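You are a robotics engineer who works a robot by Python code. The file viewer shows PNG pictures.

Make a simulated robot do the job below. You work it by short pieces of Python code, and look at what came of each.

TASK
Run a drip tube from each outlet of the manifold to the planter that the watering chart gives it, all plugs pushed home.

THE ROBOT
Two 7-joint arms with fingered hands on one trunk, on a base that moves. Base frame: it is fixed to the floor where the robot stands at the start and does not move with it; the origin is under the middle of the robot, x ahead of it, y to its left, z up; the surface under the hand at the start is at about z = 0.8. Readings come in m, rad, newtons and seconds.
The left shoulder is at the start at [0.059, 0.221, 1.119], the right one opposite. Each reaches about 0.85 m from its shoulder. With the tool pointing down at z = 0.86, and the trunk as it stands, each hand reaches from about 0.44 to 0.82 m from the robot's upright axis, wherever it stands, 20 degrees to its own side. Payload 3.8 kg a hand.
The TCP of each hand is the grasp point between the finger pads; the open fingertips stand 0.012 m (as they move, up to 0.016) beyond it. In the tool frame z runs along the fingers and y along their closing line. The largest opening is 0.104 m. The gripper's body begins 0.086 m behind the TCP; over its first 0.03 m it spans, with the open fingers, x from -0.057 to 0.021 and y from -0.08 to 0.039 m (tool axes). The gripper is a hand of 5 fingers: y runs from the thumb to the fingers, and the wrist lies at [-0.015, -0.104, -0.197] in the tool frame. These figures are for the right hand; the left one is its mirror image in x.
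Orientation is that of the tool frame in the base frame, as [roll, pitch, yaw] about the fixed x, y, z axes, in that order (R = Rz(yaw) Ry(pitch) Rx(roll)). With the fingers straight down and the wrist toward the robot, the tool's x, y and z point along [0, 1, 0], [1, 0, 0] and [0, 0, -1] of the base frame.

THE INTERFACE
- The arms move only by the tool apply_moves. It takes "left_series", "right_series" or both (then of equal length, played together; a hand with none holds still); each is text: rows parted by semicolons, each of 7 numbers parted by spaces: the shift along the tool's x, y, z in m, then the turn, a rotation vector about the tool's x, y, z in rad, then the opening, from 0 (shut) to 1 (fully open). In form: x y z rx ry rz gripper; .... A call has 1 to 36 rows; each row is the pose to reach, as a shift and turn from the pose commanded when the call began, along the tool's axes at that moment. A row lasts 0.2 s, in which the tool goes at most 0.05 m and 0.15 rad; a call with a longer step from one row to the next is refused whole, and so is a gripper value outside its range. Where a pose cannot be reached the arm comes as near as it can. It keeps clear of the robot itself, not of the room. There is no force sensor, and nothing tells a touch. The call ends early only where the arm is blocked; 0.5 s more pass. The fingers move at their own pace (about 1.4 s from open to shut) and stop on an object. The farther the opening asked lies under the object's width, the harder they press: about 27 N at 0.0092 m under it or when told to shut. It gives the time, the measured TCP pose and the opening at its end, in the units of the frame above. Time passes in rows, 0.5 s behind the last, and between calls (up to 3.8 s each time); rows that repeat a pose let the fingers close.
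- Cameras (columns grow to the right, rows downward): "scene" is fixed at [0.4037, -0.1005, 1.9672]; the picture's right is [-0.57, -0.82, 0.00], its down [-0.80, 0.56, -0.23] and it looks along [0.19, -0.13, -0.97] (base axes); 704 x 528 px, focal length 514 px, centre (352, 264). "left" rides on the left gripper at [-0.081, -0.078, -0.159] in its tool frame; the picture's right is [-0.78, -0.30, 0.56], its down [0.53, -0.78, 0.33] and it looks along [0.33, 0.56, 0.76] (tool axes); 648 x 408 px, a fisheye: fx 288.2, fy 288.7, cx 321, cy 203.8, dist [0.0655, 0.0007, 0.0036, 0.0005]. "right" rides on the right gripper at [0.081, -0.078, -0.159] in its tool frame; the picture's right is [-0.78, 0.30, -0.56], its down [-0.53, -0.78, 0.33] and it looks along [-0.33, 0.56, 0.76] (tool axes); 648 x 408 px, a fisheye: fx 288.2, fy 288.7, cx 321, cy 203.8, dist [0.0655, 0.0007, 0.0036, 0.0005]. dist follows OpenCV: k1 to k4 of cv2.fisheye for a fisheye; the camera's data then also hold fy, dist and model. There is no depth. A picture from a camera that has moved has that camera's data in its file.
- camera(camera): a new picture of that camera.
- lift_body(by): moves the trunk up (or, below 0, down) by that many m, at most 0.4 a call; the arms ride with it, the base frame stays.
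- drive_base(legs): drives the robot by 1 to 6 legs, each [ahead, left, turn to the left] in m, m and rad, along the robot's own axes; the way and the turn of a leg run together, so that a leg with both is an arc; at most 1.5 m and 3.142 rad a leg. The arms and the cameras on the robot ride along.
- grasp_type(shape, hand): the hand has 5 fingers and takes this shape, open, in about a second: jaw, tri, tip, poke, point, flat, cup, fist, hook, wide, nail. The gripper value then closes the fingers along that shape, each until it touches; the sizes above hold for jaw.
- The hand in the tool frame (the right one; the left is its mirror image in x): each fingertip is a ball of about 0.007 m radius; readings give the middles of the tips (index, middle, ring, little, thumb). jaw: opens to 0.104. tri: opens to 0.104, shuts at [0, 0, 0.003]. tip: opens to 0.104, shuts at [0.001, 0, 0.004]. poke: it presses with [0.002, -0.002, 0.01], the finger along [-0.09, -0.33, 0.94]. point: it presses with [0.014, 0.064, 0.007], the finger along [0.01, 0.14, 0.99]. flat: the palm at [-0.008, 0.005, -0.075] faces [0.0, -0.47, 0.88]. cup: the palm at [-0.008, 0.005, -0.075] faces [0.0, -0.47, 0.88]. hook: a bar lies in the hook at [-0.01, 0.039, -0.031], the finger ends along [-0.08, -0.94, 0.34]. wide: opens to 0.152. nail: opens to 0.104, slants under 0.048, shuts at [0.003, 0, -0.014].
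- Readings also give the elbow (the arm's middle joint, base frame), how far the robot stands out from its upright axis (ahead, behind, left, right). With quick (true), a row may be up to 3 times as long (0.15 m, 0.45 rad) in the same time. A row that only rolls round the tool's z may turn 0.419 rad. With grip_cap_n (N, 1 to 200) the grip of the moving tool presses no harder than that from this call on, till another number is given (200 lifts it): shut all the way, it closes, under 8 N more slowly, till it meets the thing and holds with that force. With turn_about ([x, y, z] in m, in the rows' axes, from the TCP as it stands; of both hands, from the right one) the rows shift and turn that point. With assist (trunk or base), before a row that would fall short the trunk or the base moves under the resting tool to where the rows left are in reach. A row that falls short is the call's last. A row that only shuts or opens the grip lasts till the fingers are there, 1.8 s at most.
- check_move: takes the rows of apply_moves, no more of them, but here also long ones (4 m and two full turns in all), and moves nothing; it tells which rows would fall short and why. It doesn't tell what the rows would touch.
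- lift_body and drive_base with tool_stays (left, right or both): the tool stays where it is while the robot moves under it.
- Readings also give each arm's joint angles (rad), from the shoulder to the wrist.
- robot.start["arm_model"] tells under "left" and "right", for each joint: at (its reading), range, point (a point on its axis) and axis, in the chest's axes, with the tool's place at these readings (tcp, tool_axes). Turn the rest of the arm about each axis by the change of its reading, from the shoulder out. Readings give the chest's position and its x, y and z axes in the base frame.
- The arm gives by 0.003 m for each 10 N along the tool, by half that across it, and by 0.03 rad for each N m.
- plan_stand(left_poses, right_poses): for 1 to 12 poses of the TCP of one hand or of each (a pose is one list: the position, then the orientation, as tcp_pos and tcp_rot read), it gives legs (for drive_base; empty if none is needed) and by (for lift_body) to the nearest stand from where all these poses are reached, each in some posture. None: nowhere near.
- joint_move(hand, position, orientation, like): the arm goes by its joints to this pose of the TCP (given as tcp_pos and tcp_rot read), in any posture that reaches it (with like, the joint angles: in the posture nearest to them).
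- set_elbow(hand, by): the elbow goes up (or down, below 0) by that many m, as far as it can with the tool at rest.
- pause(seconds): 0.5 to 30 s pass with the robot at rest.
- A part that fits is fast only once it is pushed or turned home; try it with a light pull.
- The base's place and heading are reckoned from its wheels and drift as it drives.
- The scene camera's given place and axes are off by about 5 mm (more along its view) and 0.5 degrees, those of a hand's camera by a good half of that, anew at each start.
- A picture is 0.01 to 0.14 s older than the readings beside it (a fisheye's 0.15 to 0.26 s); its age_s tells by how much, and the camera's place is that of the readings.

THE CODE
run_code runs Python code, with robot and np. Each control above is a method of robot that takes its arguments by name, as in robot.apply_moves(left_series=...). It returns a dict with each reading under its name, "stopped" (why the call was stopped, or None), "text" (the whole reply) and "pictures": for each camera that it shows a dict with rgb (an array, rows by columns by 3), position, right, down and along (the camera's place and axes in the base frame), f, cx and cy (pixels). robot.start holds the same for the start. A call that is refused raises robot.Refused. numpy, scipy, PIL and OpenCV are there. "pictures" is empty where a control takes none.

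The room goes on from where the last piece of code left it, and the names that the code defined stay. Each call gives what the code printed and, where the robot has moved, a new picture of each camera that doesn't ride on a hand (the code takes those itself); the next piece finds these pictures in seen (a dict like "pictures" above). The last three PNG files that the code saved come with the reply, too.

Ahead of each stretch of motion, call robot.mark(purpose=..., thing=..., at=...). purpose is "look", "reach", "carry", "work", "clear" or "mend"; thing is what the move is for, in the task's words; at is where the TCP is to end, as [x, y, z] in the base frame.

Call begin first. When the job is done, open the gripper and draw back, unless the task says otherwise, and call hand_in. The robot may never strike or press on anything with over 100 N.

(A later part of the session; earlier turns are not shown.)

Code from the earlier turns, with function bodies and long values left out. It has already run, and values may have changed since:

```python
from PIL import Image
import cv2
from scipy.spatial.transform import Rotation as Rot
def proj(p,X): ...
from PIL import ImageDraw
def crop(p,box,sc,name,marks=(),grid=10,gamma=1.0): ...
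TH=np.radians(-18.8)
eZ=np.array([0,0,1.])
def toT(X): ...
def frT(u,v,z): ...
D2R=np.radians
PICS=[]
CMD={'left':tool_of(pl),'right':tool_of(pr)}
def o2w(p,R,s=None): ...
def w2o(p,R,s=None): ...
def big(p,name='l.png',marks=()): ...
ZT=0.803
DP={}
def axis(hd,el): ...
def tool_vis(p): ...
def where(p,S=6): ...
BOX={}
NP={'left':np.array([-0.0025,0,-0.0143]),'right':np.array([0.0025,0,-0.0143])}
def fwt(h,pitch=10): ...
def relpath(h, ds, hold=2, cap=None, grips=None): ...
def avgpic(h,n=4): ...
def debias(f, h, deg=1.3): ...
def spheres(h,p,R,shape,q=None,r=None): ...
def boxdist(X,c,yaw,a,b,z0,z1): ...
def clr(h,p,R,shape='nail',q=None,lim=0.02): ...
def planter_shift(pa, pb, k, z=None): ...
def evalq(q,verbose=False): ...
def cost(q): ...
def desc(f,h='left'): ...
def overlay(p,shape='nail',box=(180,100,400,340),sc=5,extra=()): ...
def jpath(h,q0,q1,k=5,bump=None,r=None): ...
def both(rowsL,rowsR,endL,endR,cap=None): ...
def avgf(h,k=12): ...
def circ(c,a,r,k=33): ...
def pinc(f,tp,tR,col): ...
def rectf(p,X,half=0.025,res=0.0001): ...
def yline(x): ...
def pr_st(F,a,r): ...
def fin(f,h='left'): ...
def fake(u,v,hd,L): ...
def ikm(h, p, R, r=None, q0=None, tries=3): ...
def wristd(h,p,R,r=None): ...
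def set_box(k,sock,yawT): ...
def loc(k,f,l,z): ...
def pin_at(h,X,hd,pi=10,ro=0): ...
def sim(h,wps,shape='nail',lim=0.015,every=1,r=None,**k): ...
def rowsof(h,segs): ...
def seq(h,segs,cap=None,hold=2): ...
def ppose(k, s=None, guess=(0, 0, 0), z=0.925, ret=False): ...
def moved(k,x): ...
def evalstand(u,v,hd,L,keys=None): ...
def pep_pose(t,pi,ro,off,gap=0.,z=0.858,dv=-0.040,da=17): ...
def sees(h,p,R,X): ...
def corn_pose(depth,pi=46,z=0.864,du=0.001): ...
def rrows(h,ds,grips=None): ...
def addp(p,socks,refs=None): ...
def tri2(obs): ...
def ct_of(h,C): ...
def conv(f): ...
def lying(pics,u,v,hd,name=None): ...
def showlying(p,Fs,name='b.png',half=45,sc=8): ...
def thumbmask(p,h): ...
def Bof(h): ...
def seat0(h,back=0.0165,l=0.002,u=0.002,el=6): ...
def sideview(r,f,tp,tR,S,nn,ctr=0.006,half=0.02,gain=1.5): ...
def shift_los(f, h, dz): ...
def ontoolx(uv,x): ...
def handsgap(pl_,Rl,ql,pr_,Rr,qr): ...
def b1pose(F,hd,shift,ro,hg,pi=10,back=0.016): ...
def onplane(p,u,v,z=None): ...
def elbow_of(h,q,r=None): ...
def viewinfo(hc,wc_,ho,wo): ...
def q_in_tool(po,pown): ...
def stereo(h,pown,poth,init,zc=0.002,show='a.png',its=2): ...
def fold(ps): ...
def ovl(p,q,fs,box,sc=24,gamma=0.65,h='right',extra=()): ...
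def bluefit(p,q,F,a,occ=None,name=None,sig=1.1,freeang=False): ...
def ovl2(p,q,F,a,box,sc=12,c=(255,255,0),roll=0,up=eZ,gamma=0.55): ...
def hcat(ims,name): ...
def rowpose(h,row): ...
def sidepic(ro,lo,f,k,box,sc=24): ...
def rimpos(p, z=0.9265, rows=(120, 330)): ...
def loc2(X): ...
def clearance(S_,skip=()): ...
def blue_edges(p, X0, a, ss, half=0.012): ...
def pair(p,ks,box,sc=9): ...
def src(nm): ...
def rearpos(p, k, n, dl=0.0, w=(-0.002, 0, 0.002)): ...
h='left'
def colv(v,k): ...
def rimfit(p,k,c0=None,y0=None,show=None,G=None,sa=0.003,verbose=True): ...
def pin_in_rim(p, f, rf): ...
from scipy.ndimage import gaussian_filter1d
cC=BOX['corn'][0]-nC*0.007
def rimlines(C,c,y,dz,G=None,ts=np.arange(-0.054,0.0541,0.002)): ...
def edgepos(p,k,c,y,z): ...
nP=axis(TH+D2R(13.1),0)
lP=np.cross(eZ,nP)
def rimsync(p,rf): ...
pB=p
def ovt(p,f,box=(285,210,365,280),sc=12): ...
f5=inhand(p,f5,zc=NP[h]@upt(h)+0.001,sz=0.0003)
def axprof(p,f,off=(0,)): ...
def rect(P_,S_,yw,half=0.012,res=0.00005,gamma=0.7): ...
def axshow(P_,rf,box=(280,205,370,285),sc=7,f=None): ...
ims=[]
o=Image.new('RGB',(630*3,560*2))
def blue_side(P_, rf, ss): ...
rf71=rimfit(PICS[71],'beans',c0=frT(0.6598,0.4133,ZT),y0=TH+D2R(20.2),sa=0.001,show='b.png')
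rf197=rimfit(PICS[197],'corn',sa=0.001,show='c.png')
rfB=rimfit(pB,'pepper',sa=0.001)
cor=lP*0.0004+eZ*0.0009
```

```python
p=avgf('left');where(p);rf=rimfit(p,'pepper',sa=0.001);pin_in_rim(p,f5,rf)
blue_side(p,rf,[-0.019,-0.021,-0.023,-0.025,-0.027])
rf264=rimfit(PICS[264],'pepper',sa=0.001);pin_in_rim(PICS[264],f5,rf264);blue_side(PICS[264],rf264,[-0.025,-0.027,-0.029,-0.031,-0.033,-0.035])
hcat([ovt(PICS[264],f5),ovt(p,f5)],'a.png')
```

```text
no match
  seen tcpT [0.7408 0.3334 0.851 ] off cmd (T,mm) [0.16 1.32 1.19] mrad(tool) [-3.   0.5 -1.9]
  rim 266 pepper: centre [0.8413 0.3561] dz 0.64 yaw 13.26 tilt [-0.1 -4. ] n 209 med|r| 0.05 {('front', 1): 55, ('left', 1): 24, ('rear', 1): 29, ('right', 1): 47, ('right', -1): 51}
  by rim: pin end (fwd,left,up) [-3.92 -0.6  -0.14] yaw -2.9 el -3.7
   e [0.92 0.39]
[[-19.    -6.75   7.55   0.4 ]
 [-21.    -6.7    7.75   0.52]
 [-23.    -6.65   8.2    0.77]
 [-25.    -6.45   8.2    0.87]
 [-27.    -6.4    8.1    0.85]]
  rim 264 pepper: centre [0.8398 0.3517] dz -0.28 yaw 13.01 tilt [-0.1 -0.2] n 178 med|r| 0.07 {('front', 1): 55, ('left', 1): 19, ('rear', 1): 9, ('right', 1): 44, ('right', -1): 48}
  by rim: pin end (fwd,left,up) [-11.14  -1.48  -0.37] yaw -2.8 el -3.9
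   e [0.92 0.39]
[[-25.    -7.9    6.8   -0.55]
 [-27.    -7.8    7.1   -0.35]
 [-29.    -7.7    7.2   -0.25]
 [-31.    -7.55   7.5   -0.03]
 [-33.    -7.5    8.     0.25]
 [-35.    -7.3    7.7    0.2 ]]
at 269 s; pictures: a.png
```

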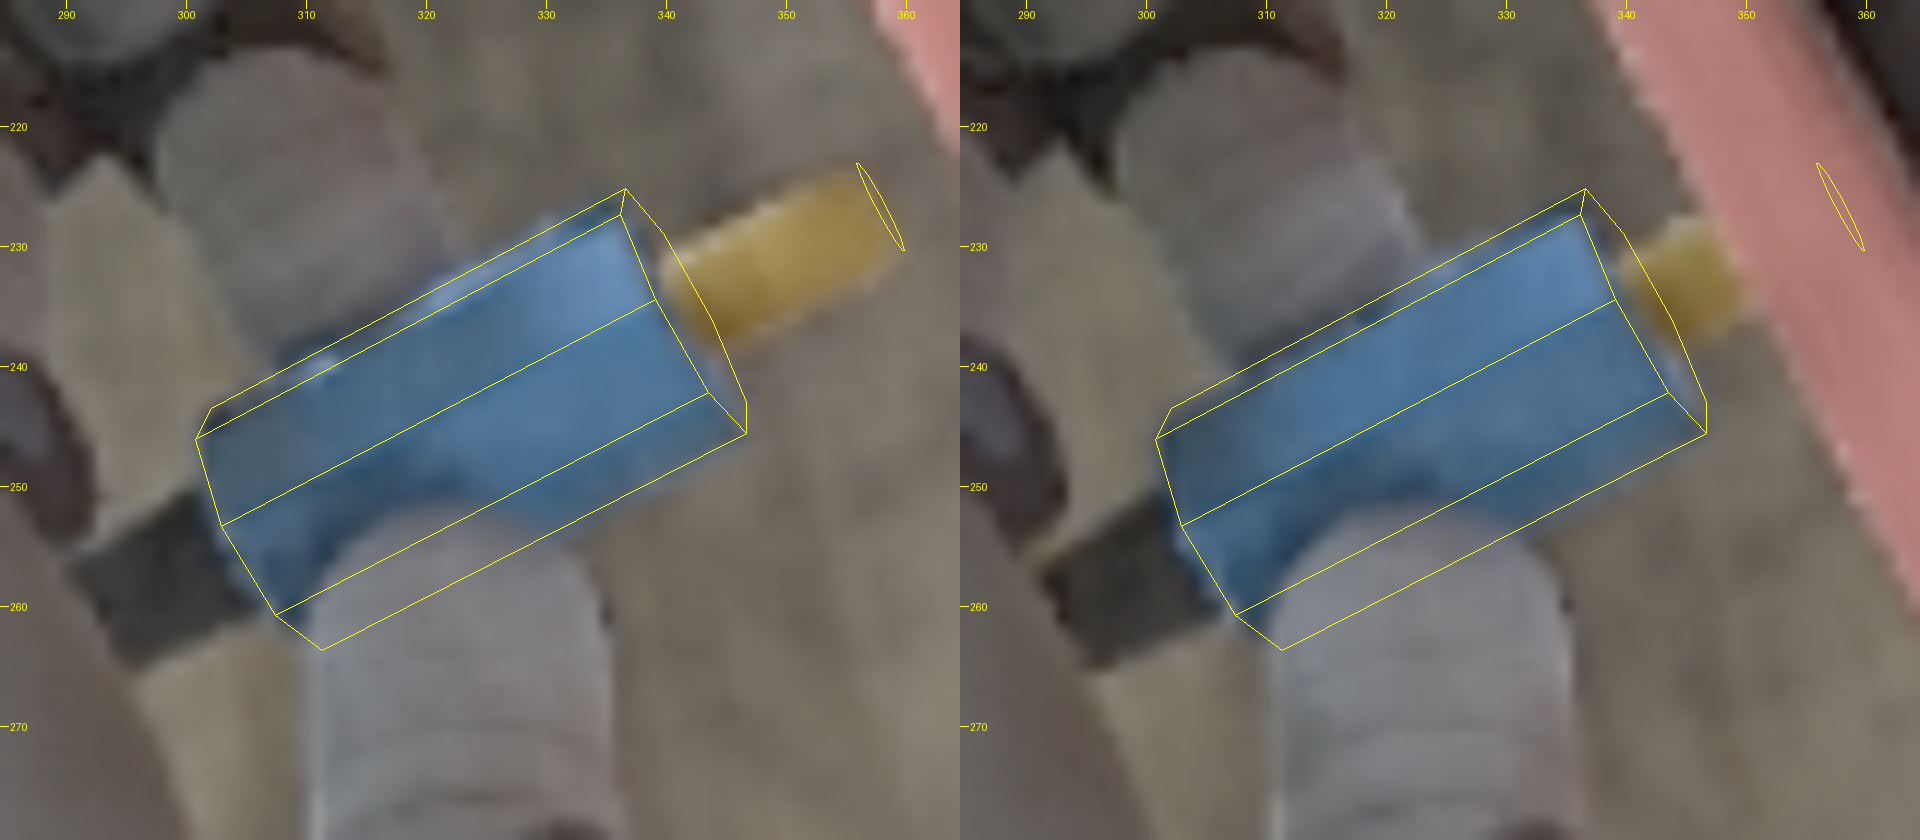

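```python
def chk(p,f,k='pepper',like=264):
    DP[p['id']]=DP[like].copy();tp,tR=tool_vis(p);cp,cR=o2w(*CMD['left']);B=np.stack([nP,lP,eZ]);print('  off cmd (f,l,u)',np.round(B@(tp-cp)*1000,2))
    rf=rimfit(p,k,sa=0.001);pin_in_rim(p,f,rf);return rf
rf=chk(p,f5)
cor=lP*0.0017+eZ*0.0012
robot.mark(purpose='mend',thing="line the plug up with the pepper's socket anew",at=list(map(float,CMD[h][0]+cor+nP*0.0018)))
p=relpath(h,[cor+nP*0.0018],hold=2)
p=avgf('left');rf=chk(p,f5);blue_side(p,rf,[-0.017,-0.019,-0.021,-0.023,-0.025]);ovt(p,f5).save('a.png')
```

```text
off cmd (f,l,u) [-1.9  -1.08  1.28]
  rim 266 pepper: centre [0.8397 0.3534] dz 0.35 yaw 13.17 tilt [ 0.  -4.3] n 210 med|r| 0.05 {('front', 1): 55, ('left', 1): 24, ('rear', 1): 29, ('right', 1): 47, ('right', -1): 52}
  by rim: pin end (fwd,left,up) [-4.02 -0.78  0.16] yaw -2.9 el -3.8
pic 267 rows 3 t 269.3 stopped None gap 0.0081 tips [-0.0032, 0.0095, -0.0145] [-0.0038, -0.0127, -0.0148] []
  q [1.388, 1.358, -1.578, 1.155, 1.038, -1.319, 1.991] elbowT [0.3993 0.2247 1.1472]
  off cmd (f,l,u) [-2.07 -0.83  0.51]
  rim 268 pepper: centre [0.8387 0.3533] dz -0.30 yaw 13.14 tilt [ 0.  -1.4] n 218 med|r| 0.08 {('front', 1): 53, ('left', 1): 26, ('rear', 1): 33, ('right', 1): 48, ('right', -1): 52}
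  by rim: pin end (fwd,left,up) [-1.85  1.1   1.41] yaw -2.8 el -3.8
   e [0.93 0.38]
[[-17.    -4.75   9.7    2.47]
 [-19.    -4.6   10.05   2.72]
 [-21.    -4.6   10.7    3.05]
 [-23.    -4.3   10.45   3.07]
 [-25.    -4.3   10.25   2.97]]
at 269 s; pictures: scene, a.png
```

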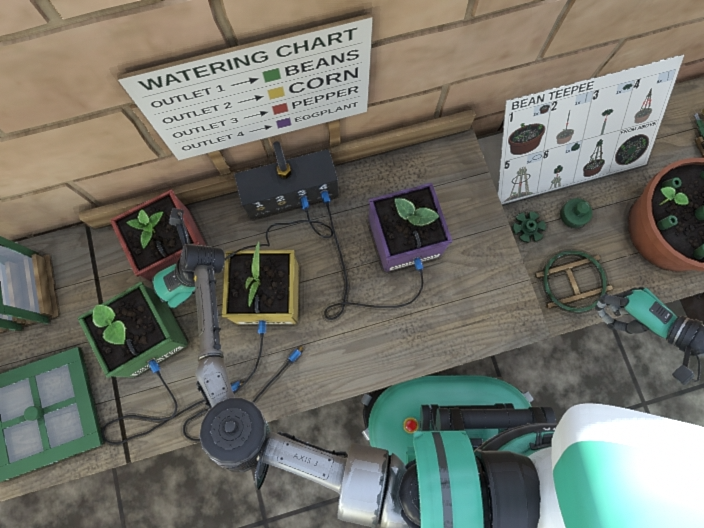

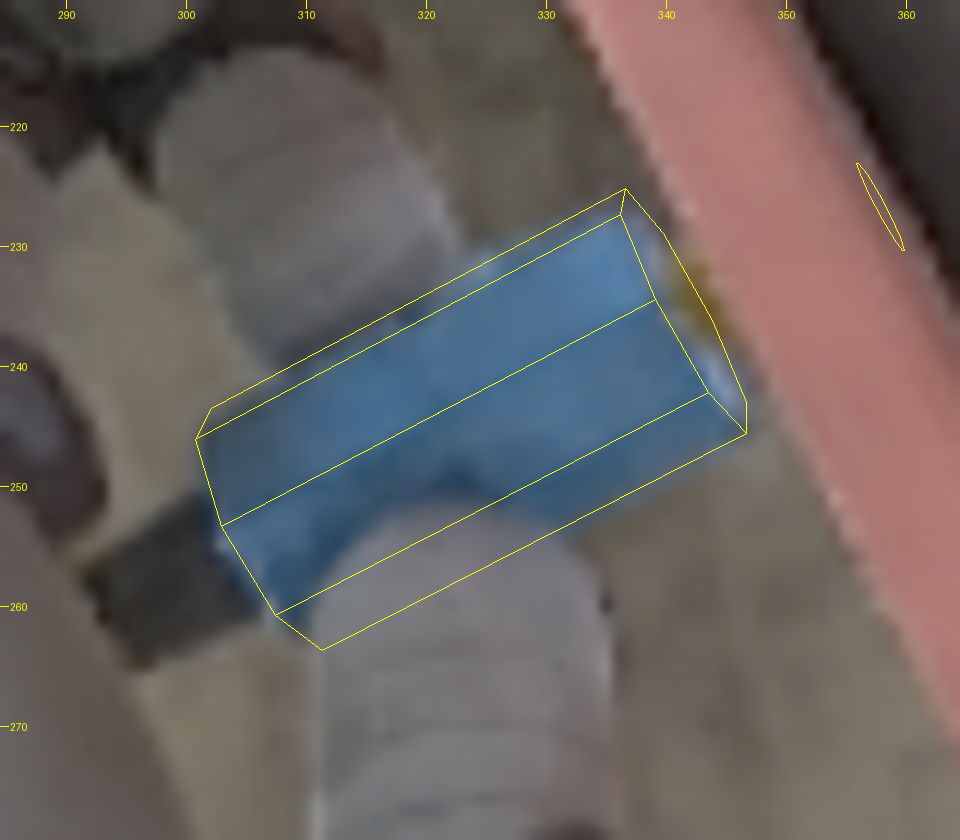

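```python
cor=-eZ*0.0005
robot.mark(purpose='work',thing="feed the plug into the pepper's socket",at=list(map(float,CMD[h][0]+cor+nP*0.0075)))
p=relpath(h,[cor+nP*0.0015,cor+nP*0.003,cor+nP*0.005,cor+nP*0.0075],hold=2)
p=avgf('left');rf=chk(p,f5);hcat([ovt(p,f5),axshow(p,rf,sc=10)],'a.png')
```

```text
pic 269 rows 6 t 270.8 stopped None gap 0.0082 tips [-0.0036, 0.0098, -0.0137] [-0.0022, -0.012, -0.0161] []
  q [1.388, 1.328, -1.573, 1.108, 1.04, -1.314, 1.972] elbowT [0.4091 0.2163 1.1444]
  off cmd (f,l,u) [-2.46 -1.3   0.96]
  rim 270 pepper: centre [0.8401 0.3523] dz -0.81 yaw 13.09 tilt [ 0.1 -4.6] n 229 med|r| 0.05 {('front', 1): 55, ('left', 1): 21, ('rear', 1): 42, ('right', 1): 51, ('right', -1): 55}
  by rim: pin end (fwd,left,up) [4.65 1.74 1.77] yaw -2.8 el -3.6
at 271 s; pictures: scene, a.png
```

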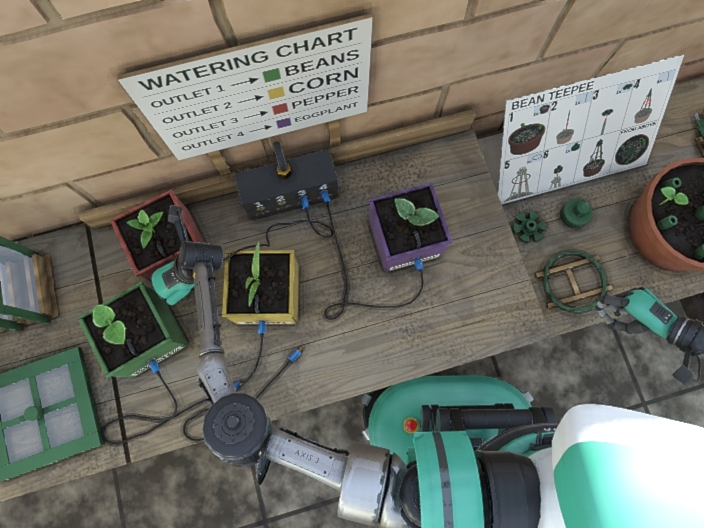

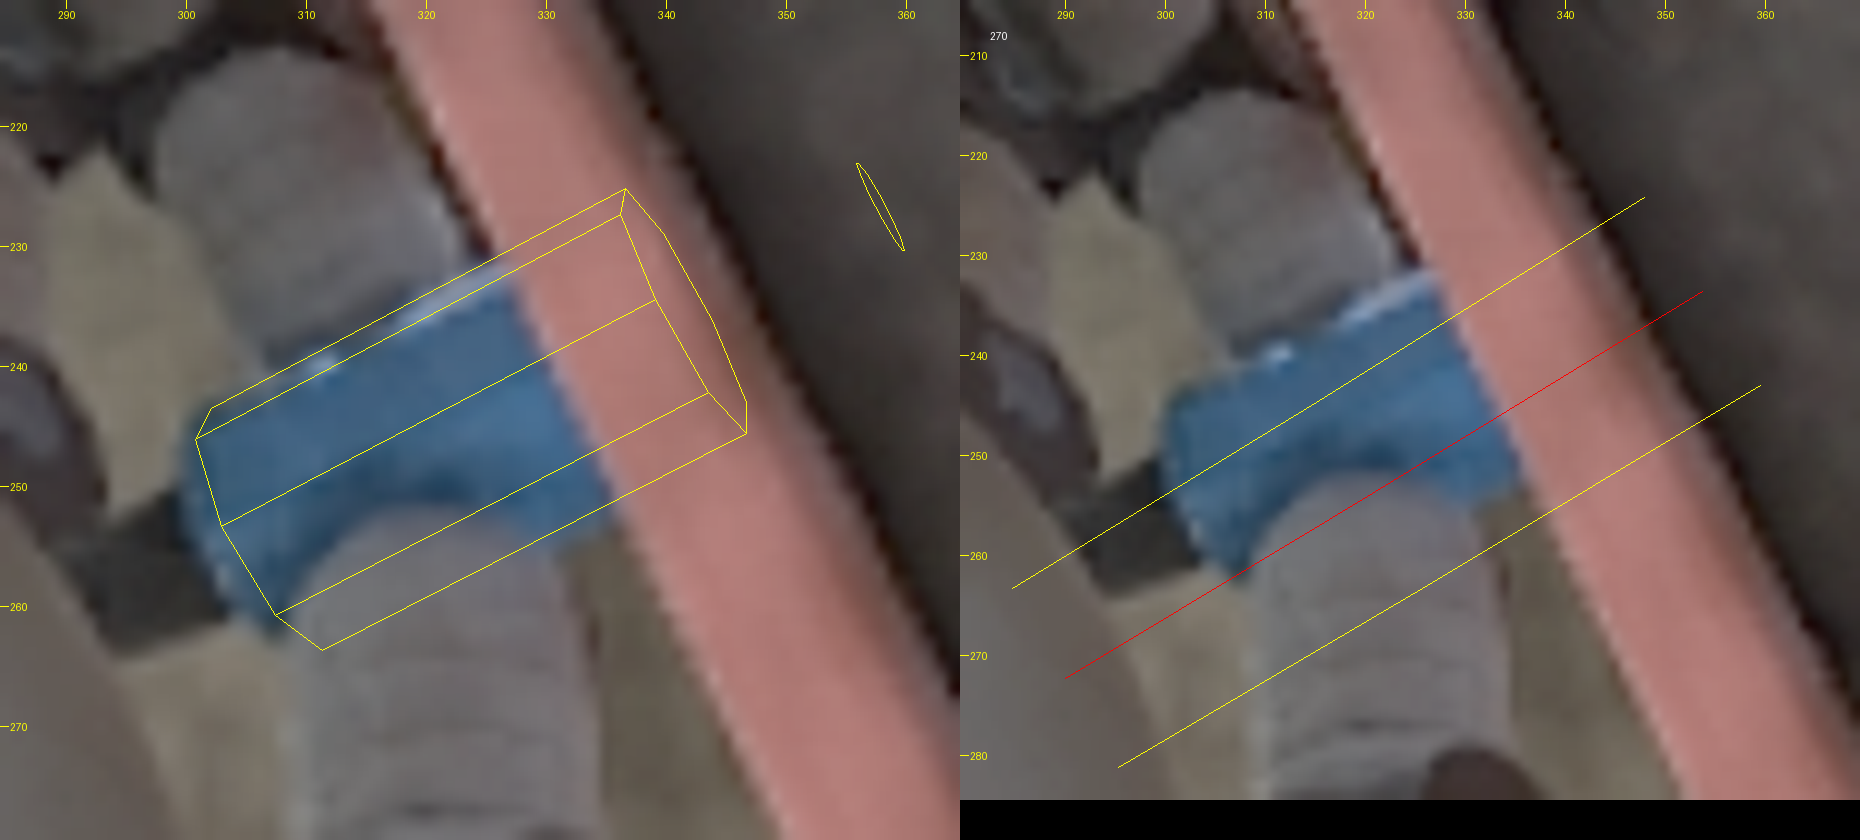

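```python
def turned(h,shift,yaw=0.,pitch=0.,lat=None):
    # pose: the pinch shifted, the hand turned about the pinch (degrees; yaw to the left, pitch nose up)
    pc,Rc=o2w(*CMD[h]);X=pc+Rc@NP[h];R=Rot.from_rotvec(eZ*D2R(yaw)-(lP if lat is None else lat)*D2R(pitch)).as_matrix()@Rc
    return X+shift-R@NP[h],R
c1=-lP*0.0023-eZ*0.003
W=[turned(h,c1+nP*0.0005,3.5,1.5),turned(h,c1+nP*0.004,3.5,1.5)]
robot.mark(purpose='work',thing="feed the plug into the pepper's socket",at=list(map(float,w2o(*W[-1])[0])))
p=seq(h,[([W[0]],dict(n=2)),([W[1]],dict(n=2))],hold=2)
p=avgf('left');rf=chk(p,f5);hcat([ovt(p,f5),axshow(p,rf,sc=10)],'a.png')
```

```text
pic 271 rows 6 t 272.1 stopped None gap 0.0082 tips [-0.0036, 0.0098, -0.0137] [-0.0022, -0.012, -0.0161] []
  q [1.457, 1.304, -1.674, 1.084, 1.063, -1.311, 2.049] elbowT [0.4135 0.2137 1.1456]
  off cmd (f,l,u) [-1.59 -0.63  1.71]
  rim 272 pepper: centre [0.8408 0.3529] dz -0.42 yaw 13.12 tilt [ 0.1 -0.2] n 232 med|r| 0.07 {('front', 1): 55, ('left', 1): 21, ('rear', 1): 47, ('right', 1): 51, ('right', -1): 55}
  by rim: pin end (fwd,left,up) [8.09 1.66 0.12] yaw 0.7 el -2.3
at 272 s; pictures: scene, a.png
```

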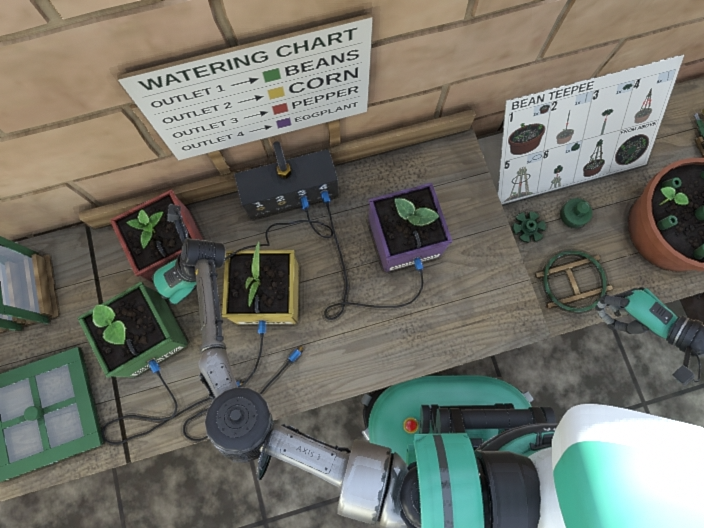

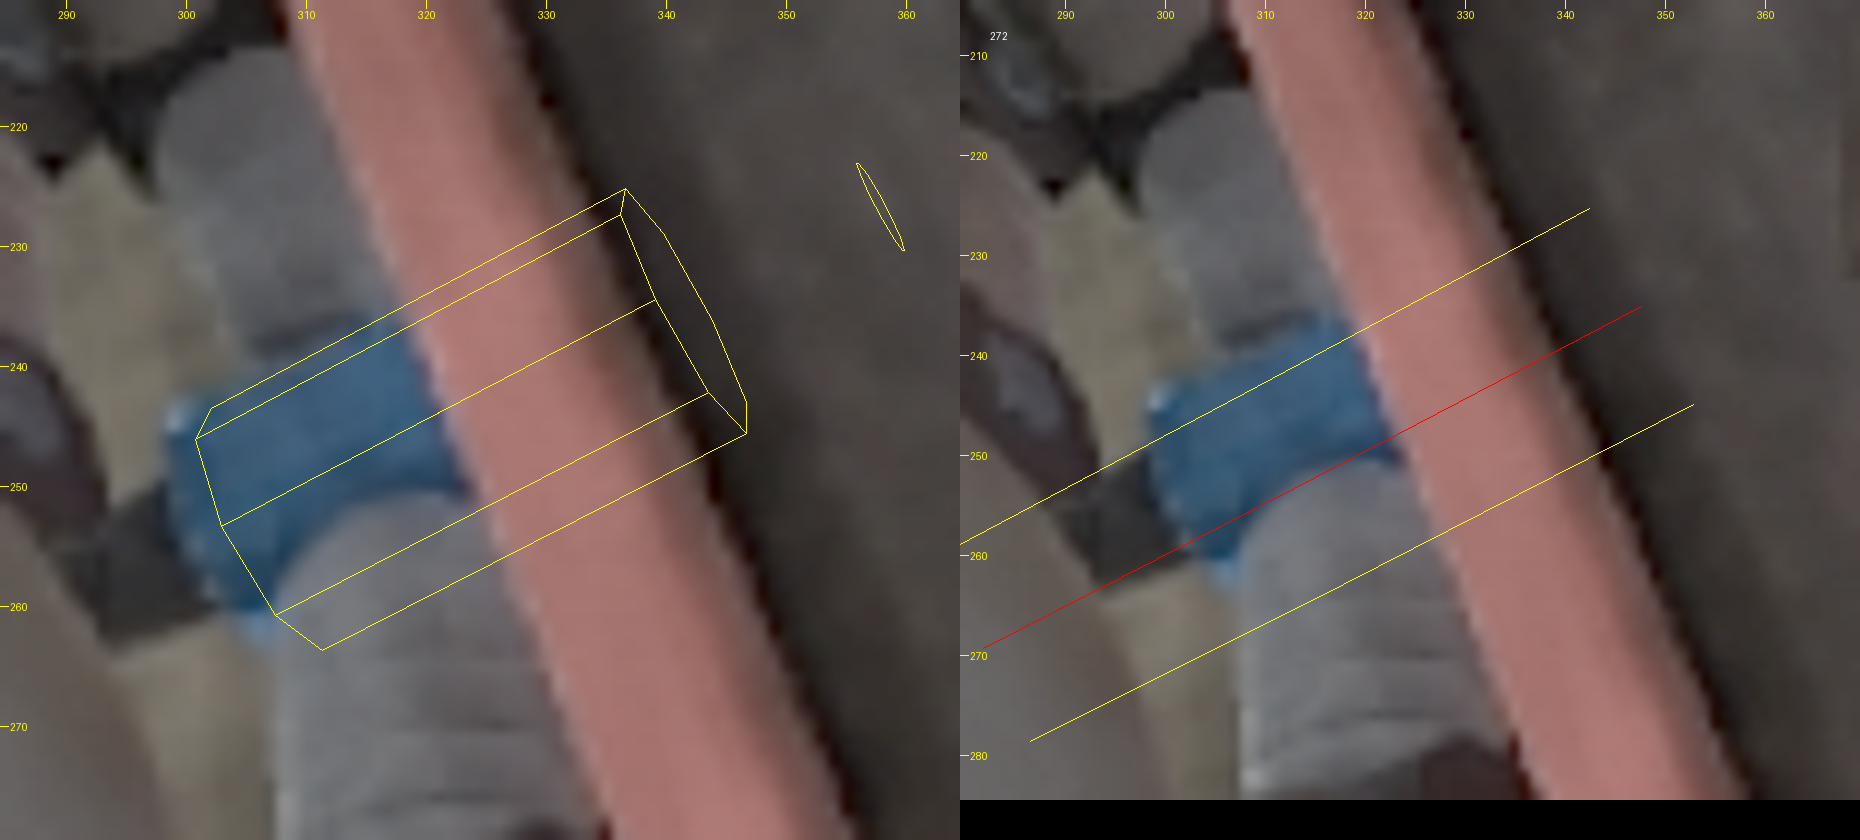

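```python
def depth(P_,rf,offs=(-0.001,0.002,0.005)):
    # how far the blue body's rear end is from the socket's mouth, corrected for the view's slant (mm; 25.5 = home)
    nn=axis(rf['y'],0);ll=np.cross(eZ,nn);Sp=np.r_[rf['c'][:2],0.8644+rf['dz']]-nn*0.068+ll*0.00085;C=rf['q']['position']-Sp;e=np.cross(nn,C);e/=np.linalg.norm(e);e*=np.sign(e@ll);w=np.cross(e,nn);w*=np.sign(w@C)
    t=np.arange(-0.042,-0.02,0.00005);o=[]
    for x in offs:
        uv=proj(rf['q'],Sp+e*x+w*np.sqrt(0.0069**2-x*x)+t[:,None]*nn).astype(np.float32);v=cv2.remap(P_.get('f32',P_['rgb']).astype(np.float32),uv[:,0][None],uv[:,1][None],cv2.INTER_CUBIC)[0]
        b=gaussian_filter1d(v[:,2]-v[:,0],8,order=1);o.append(-t[b.argmax()]*1000)
    return np.round(o,1)
print('seated beans',depth(PICS[71],rf71),'blocked',depth(pB,rfB),'now',depth(p,rf))
c1=-lP*0.0008-eZ*0.0008
robot.mark(purpose='work',thing="push the plug home in the pepper's socket",at=list(map(float,CMD[h][0]+c1+nP*0.007)))
p=relpath(h,[c1+nP*0.002,c1+nP*0.007],hold=2)
p=avgf('left');rf=chk(p,f5);print(depth(p,rf));hcat([ovt(p,f5),axshow(p,rf,sc=10)],'a.png');s=avgf('scene');x=ppose('pepper',s,(0.001,-0.041,13))
```

```text
seated beans [26.3 26.2 25.8] blocked [36.9 37.  37.4] now [31.  31.3 31.2]
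pic 273 rows 4 t 273.0 stopped None gap 0.0082 tips [-0.0036, 0.0098, -0.0137] [-0.0022, -0.012, -0.0161] []
  q [1.457, 1.274, -1.669, 1.035, 1.068, -1.306, 2.028] elbowT [0.4215 0.2094 1.1422]
  off cmd (f,l,u) [-2.7  -0.69  1.95]
  rim 274 pepper: centre [0.8465 0.3538] dz -1.22 yaw 13.35 tilt [ 0.2 -2.7] n 233 med|r| 0.06 {('front', 1): 55, ('left', 1): 20, ('rear', 1): 48, ('right', 1): 51, ('right', -1): 55}
  by rim: pin end (fwd,left,up) [8.63 1.38 0.25] yaw 0.4 el -2.2
[30.6 30.8 30.6]
  pepper: shift u 8.2 v -39.4 mm (|40.2|) turn 13.1 cost 0.94
at 273 s; pictures: scene, a.png
```

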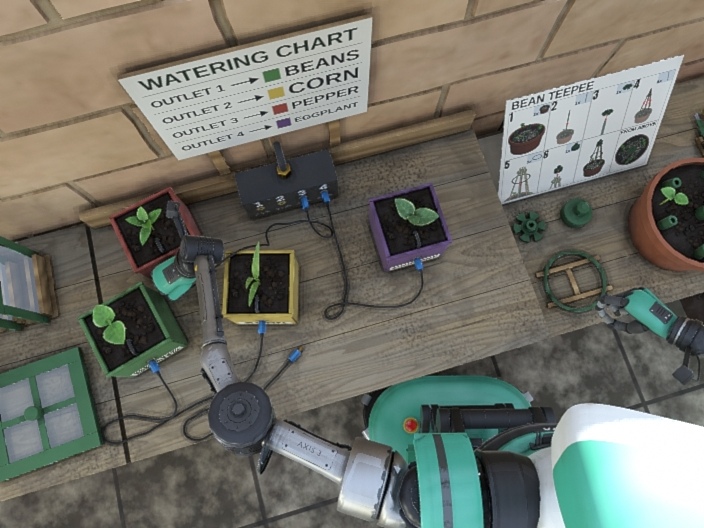

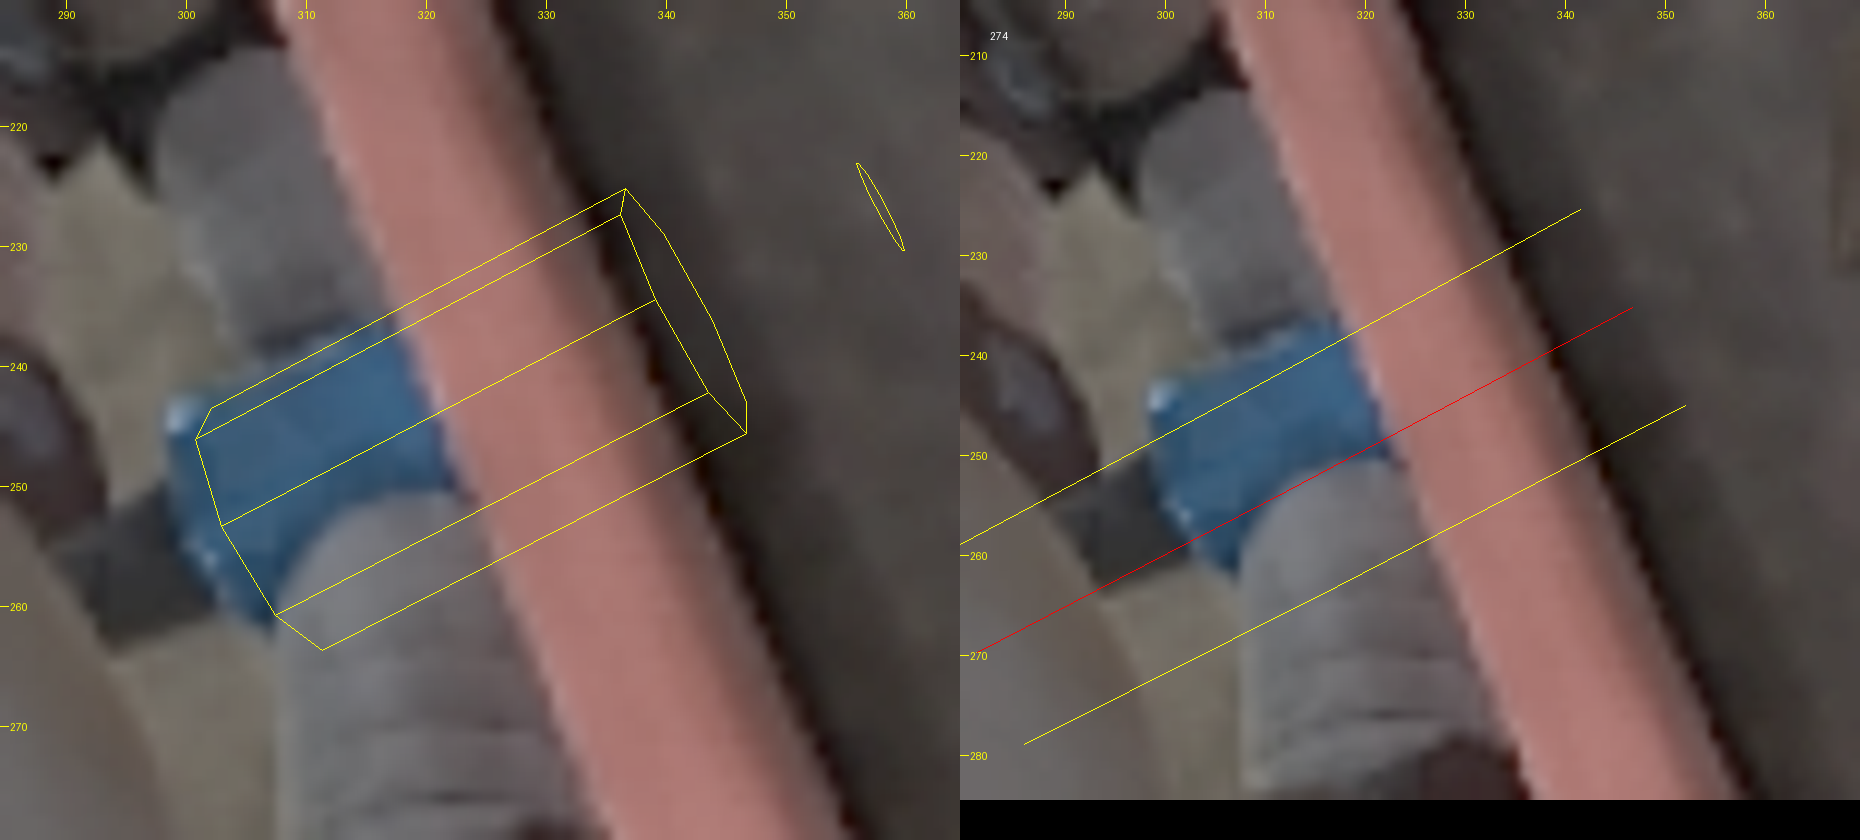

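```python
for P_ in PICS:
    r=P_['read'];c_=P_['cam']
    if c_!='scene' and c_+'_fingertips' in r and 'stopped' in r and (55<=P_['id']<=70 or 100<=P_['id']<=135 or 176<=P_['id']<=224):
        X=toT(tool_vis(P_)[0])
        if 0.84<X[2]<0.856: print(P_['id'],c_,r['t'],np.round(X,4),r[c_+'_finger_gap'],r[c_+'_fingertips'][0],r[c_+'_fingertips'][4])
big(p);crop(s,(90,160,260,300),7,'a.png',grid=10)
```

```text
55 left 80.6 [0.5552 0.3792 0.8499] 0.005 [-0.0035, 0.008, -0.0144] [-0.0027, -0.0114, -0.0157]
56 left 80.6 [0.5538 0.3778 0.8492] 0.005 [-0.0035, 0.008, -0.0144] [-0.0027, -0.0114, -0.0157]
58 left 82.5 [0.5658 0.3837 0.8436] 0.005 [-0.0035, 0.008, -0.0144] [-0.0027, -0.0114, -0.0157]
61 left 86.3 [0.5746 0.3877 0.8464] 0.005 [-0.0035, 0.008, -0.0144] [-0.0024, -0.0107, -0.0153]
64 left 88.4 [0.5833 0.3913 0.8467] 0.0049 [-0.0035, 0.008, -0.0144] [-0.0014, -0.0109, -0.0152]
67 left 89.5 [0.5805 0.3906 0.8474] 0.0047 [-0.0035, 0.008, -0.0144] [-0.0047, -0.0114, -0.0143]
107 right 136.0 [ 0.562  -0.1738  0.8466] 0.0075 [0.0025, 0.0104, -0.0129] [0.0037, -0.0126, -0.0158]
108 right 136.0 [ 0.5611 -0.1725  0.8461] 0.0075 [0.0025, 0.0104, -0.0129] [0.0037, -0.0126, -0.0158]
110 right 137.5 [ 0.5805 -0.1752  0.8491] 0.0075 [0.0025, 0.0104, -0.0129] [0.0037, -0.0126, -0.0158]
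113 right 139.5 [ 0.592  -0.1731  0.8501] 0.0072 [0.003, 0.0108, -0.0137] [0.0022, -0.0125, -0.0152]
117 right 141.8 [ 0.6178 -0.173   0.8492] 0.0074 [0.003, 0.0108, -0.0137] [0.001, -0.0119, -0.0163]
121 right 143.0 [ 0.6149 -0.1742  0.849 ] 0.007 [0.0035, 0.0087, -0.0145] [0.0044, -0.0129, -0.0156]
125 right 144.7 [ 0.6318 -0.1737  0.8494] 0.0071 [0.0035, 0.0087, -0.0145] [0.0032, -0.0128, -0.0162]
176 left 199.4 [0.5571 0.1978 0.85  ] 0.0065 [-0.0043, 0.0104, -0.013] [-0.0035, -0.013, -0.0163]
178 left 199.4 [0.5575 0.1984 0.8504] 0.0065 [-0.0043, 0.0104, -0.013] [-0.0035, -0.013, -0.0163]
180 left 200.5 [0.5634 0.1929 0.8477] 0.0065 [-0.0043, 0.0104, -0.013] [-0.0033, -0.013, -0.0154]
181 left 200.5 [0.5643 0.1938 0.848 ] 0.0065 [-0.0043, 0.0104, -0.013] [-0.0033, -0.013, -0.0154]
183 left 202.6 [0.5731 0.192  0.8488] 0.0067 [-0.0043, 0.0092, -0.0139] [-0.0023, -0.0131, -0.0146]
184 left 202.6 [0.5736 0.1923 0.849 ] 0.0067 [-0.0043, 0.0092, -0.0139] [-0.0023, -0.0131, -0.0146]
186 left 203.9 [0.5841 0.1874 0.8493] 0.0067 [-0.0041, 0.0099, -0.014] [-0.0016, -0.0129, -0.015]
187 left 203.9 [0.584  0.1885 0.8494] 0.0067 [-0.0041, 0.0099, -0.014] [-0.0016, -0.0129, -0.015]
191 left 209.3 [0.5882 0.1861 0.8488] 0.0068 [-0.0041, 0.0099, -0.014] [-0.002, -0.0126, -0.0169]
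193 left 209.3 [0.5891 0.1868 0.8495] 0.0068 [-0.0041, 0.0099, -0.014] [-0.002, -0.0126, -0.0169]
195 left 210.2 [0.5871 0.1868 0.849 ] 0.0067 [-0.0046, 0.0092, -0.0146] [-0.0044, -0.0128, -0.0152]
196 left 210.2 [0.5869 0.1867 0.8496] 0.0067 [-0.0046, 0.0092, -0.0146] [-0.0044, -0.0128, -0.0152]
209 left 230.4 [0.8163 0.0303 0.8427] 0.0083 [-0.0037, 0.0099, -0.014] [-0.0031, -0.0125, -0.0163]
210 left 230.4 [0.8148 0.026  0.8426] 0.0083 [-0.0037, 0.0099, -0.014] [-0.0031, -0.0125, -0.0163]
212 left 232.3 [0.8369 0.0302 0.8415] 0.0085 [-0.0044, 0.0098, -0.0143] [-0.0031, -0.0125, -0.0163]
213 left 232.3 [0.8354 0.0266 0.8426] 0.0085 [-0.0044, 0.0098, -0.0143] [-0.0031, -0.0125, -0.0163]
214 left 233.7 [0.8443 0.0304 0.8404] 0.0084 [-0.0044, 0.0098, -0.0143] [0.001, -0.0124, -0.0165]
215 left 233.7 [0.8426 0.0274 0.8415] 0.0084 [-0.0044, 0.0098, -0.0143] [0.001, -0.0124, -0.0165]
216 left 234.7 [0.8487 0.0297 0.841 ] 0.0085 [-0.0044, 0.0098, -0.0143] [0.001, -0.0124, -0.0165]
217 left 234.7 [0.8453 0.0271 0.8416] 0.0085 [-0.0044, 0.0098, -0.0143] [0.001, -0.0124, -0.0165]
219 left 235.4 [0.849  0.0298 0.8411] 0.0085 [-0.0044, 0.0098, -0.0143] [0.001, -0.0124, -0.0165]
222 left 236.1 [0.8499 0.0283 0.8415] 0.0086 [-0.0044, 0.0098, -0.0143] [0.001, -0.0124, -0.0165]
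224 left 237.1 [0.8472 0.0275 0.8418] 0.0086 [-0.0039, 0.0094, -0.0156] [-0.0016, -0.0119, -0.0161]
at 273 s; pictures: l.png, a.png
```

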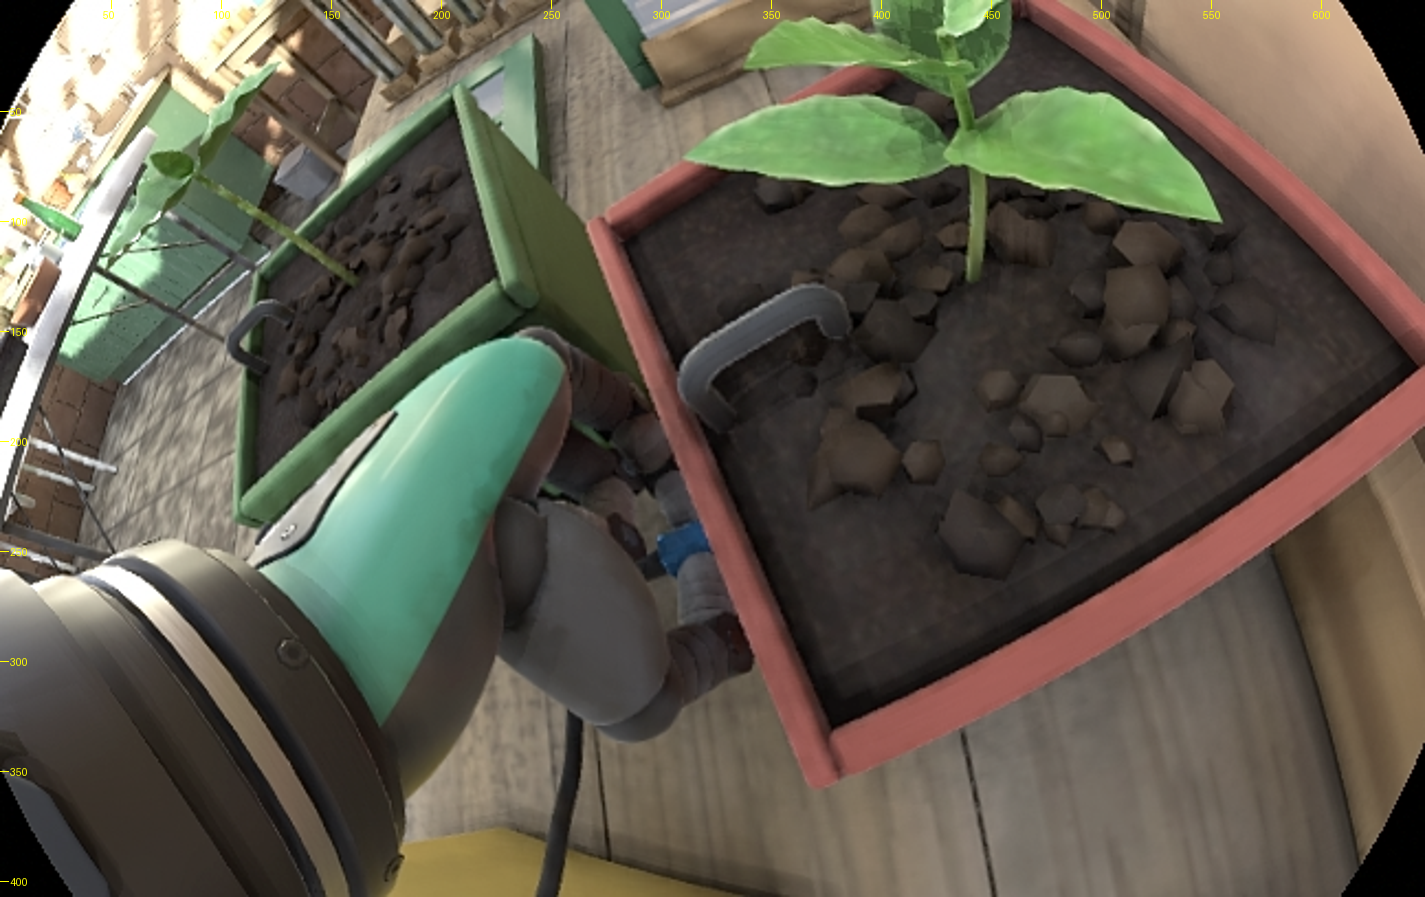

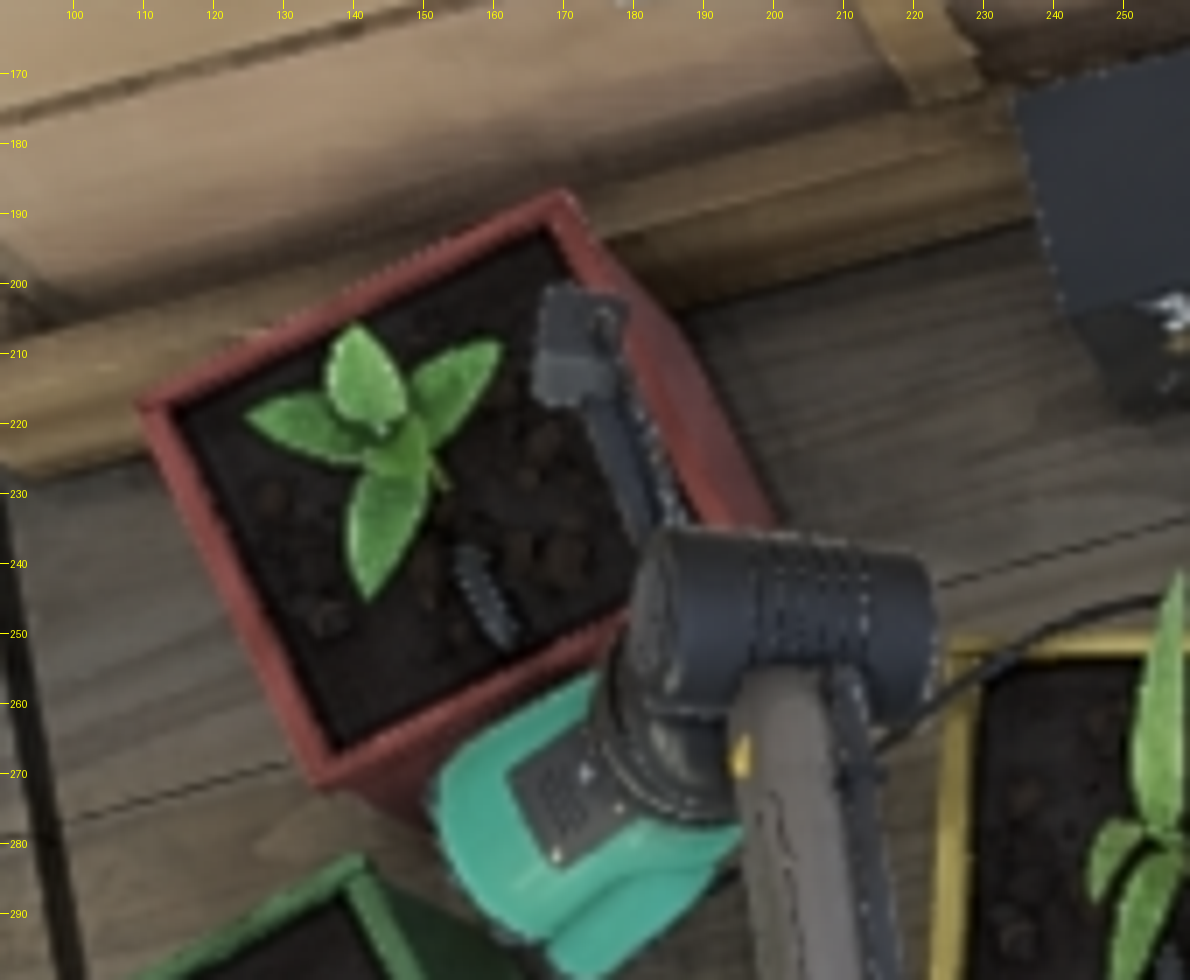

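```python
print('rail base',toT(onplane(s,200,200.5,ZT)),toT(onplane(s,230,192,ZT)),'planter corner',toT(onplane(s,186.5,205.5,ZT)),toT(onplane(s,200,233,ZT)))
c1=-lP*0.001-eZ*0.002
robot.mark(purpose='work',thing="push the plug home in the pepper's socket",at=list(map(float,CMD[h][0]+c1+nP*0.005)))
p=relpath(h,[c1-nP*0.0005,c1-nP*0.0005,c1+nP*0.005],hold=2)
p=avgf('left');rf=chk(p,f5);print(depth(p,rf));hcat([ovt(p,f5),axshow(p,rf,sc=10)],'a.png');s=avgf('scene');x=ppose('pepper',s,(0.008,-0.039,13))
```

```text
rail base [0.9378 0.2687 0.8012] [0.9395 0.1947 0.8012] planter corner [0.9341 0.3024 0.8012] [0.8579 0.2854 0.8012]
pic 276 rows 5 t 274.3 stopped None gap 0.0086 tips [-0.0044, 0.0103, -0.0159] [-0.0022, -0.012, -0.0161] []
  q [1.45, 1.253, -1.665, 1.002, 1.072, -1.295, 2.019] elbowT [0.4249 0.2043 1.1395]
  off cmd (f,l,u) [-4.75  0.62  1.59]
  rim 277 pepper: centre [0.8486 0.3545] dz -1.56 yaw 13.39 tilt [ 0.2 -3. ] n 231 med|r| 0.08 {('front', 1): 55, ('left', 1): 21, ('rear', 1): 46, ('right', 1): 51, ('right', -1): 55}
  by rim: pin end (fwd,left,up) [ 9.39  1.51 -1.78] yaw 0.5 el -2.2
[29.8 30.2 29.6]
  pepper: shift u 10.1 v -39.0 mm (|40.3|) turn 12.9 cost 0.93
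at 274 s; pictures: scene, a.png
```

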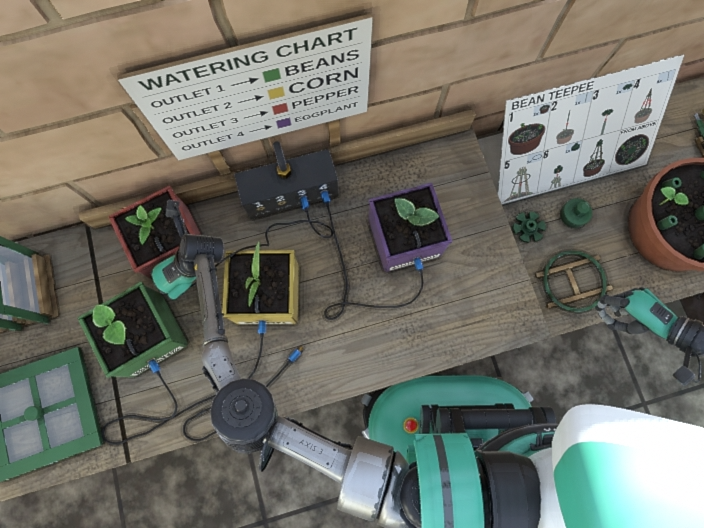

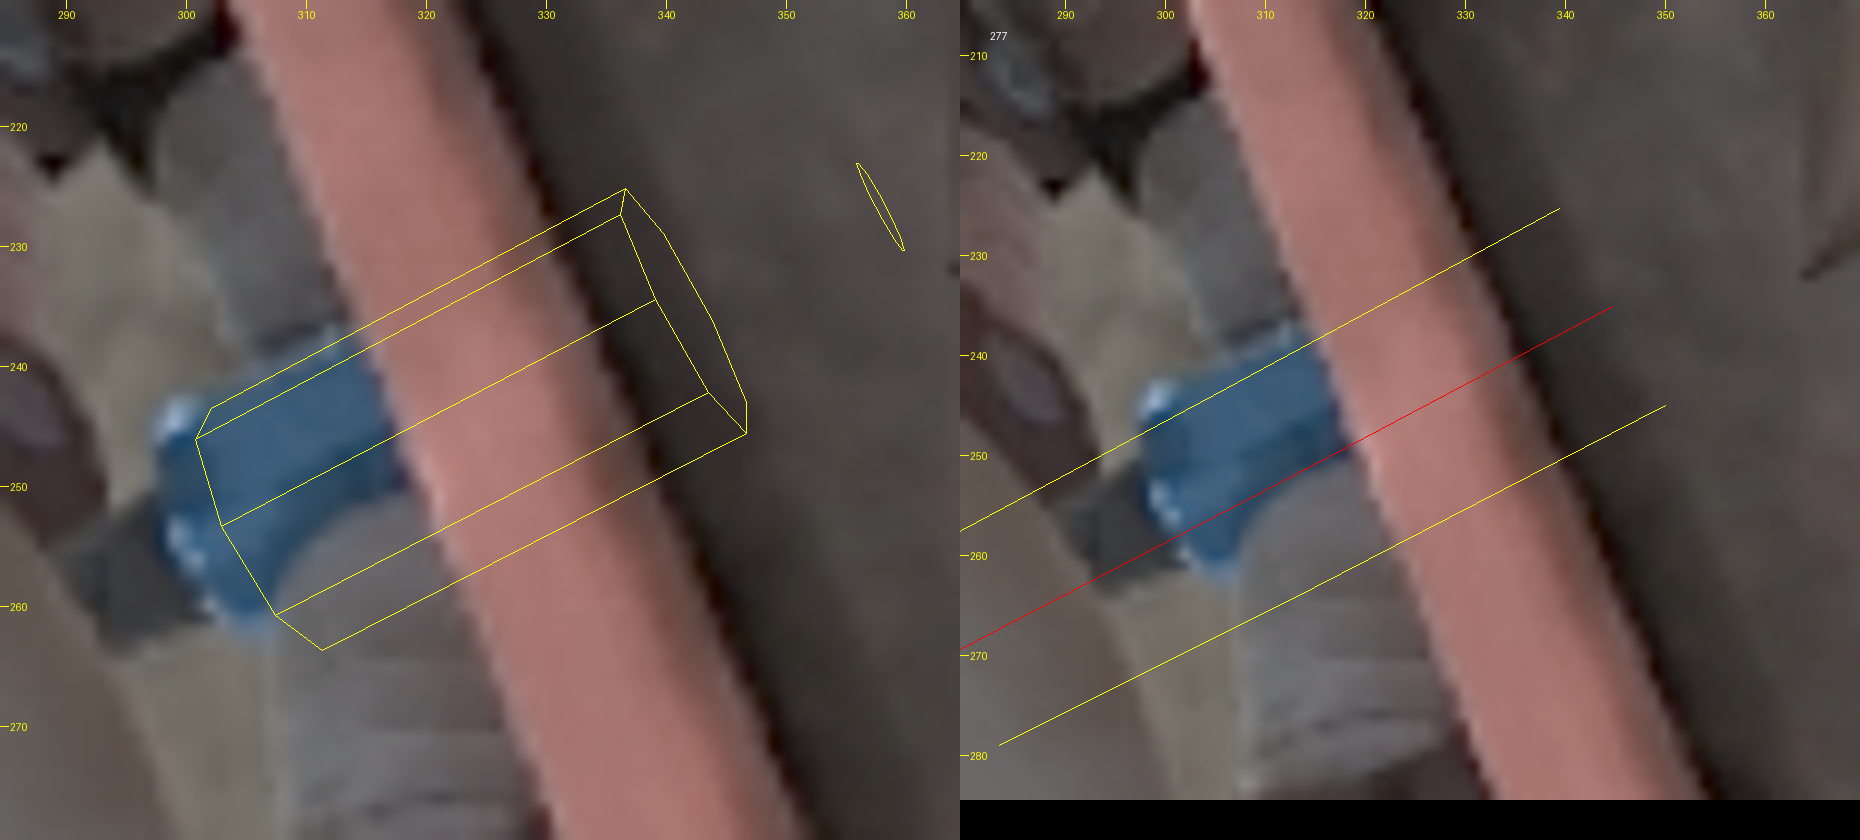

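```python
c1=-lP*0.0016
robot.mark(purpose='work',thing="push the plug home in the pepper's socket",at=list(map(float,CMD[h][0]+c1+nP*0.0025)))
p=relpath(h,[c1+nP*0.0005,c1+nP*0.0025],hold=2)
p=avgf('left');rf=chk(p,f5);print(depth(p,rf));hcat([ovt(p,f5),axshow(p,rf,sc=10)],'a.png');s=avgf('scene');x=ppose('pepper',s,(0.010,-0.039,13))
```

```text
pic 279 rows 4 t 275.1 stopped None gap 0.0086 tips [-0.0046, 0.0098, -0.0143] [-0.0022, -0.012, -0.0161] []
  q [1.449, 1.237, -1.663, 0.977, 1.073, -1.293, 2.012] elbowT [0.4288 0.2033 1.1388]
  off cmd (f,l,u) [-3.43  1.09  1.18]
  rim 280 pepper: centre [0.8521 0.3546] dz -1.82 yaw 13.49 tilt [ 0.1 -2.6] n 231 med|r| 0.06 {('front', 1): 55, ('left', 1): 21, ('rear', 1): 46, ('right', 1): 51, ('right', -1): 55}
  by rim: pin end (fwd,left,up) [ 9.77  1.24 -1.89] yaw 0.4 el -2.1
[29.4 29.5 29.2]
  pepper: shift u 13.4 v -38.4 mm (|40.7|) turn 13.3 cost 0.93
at 275 s; pictures: scene, a.png
```

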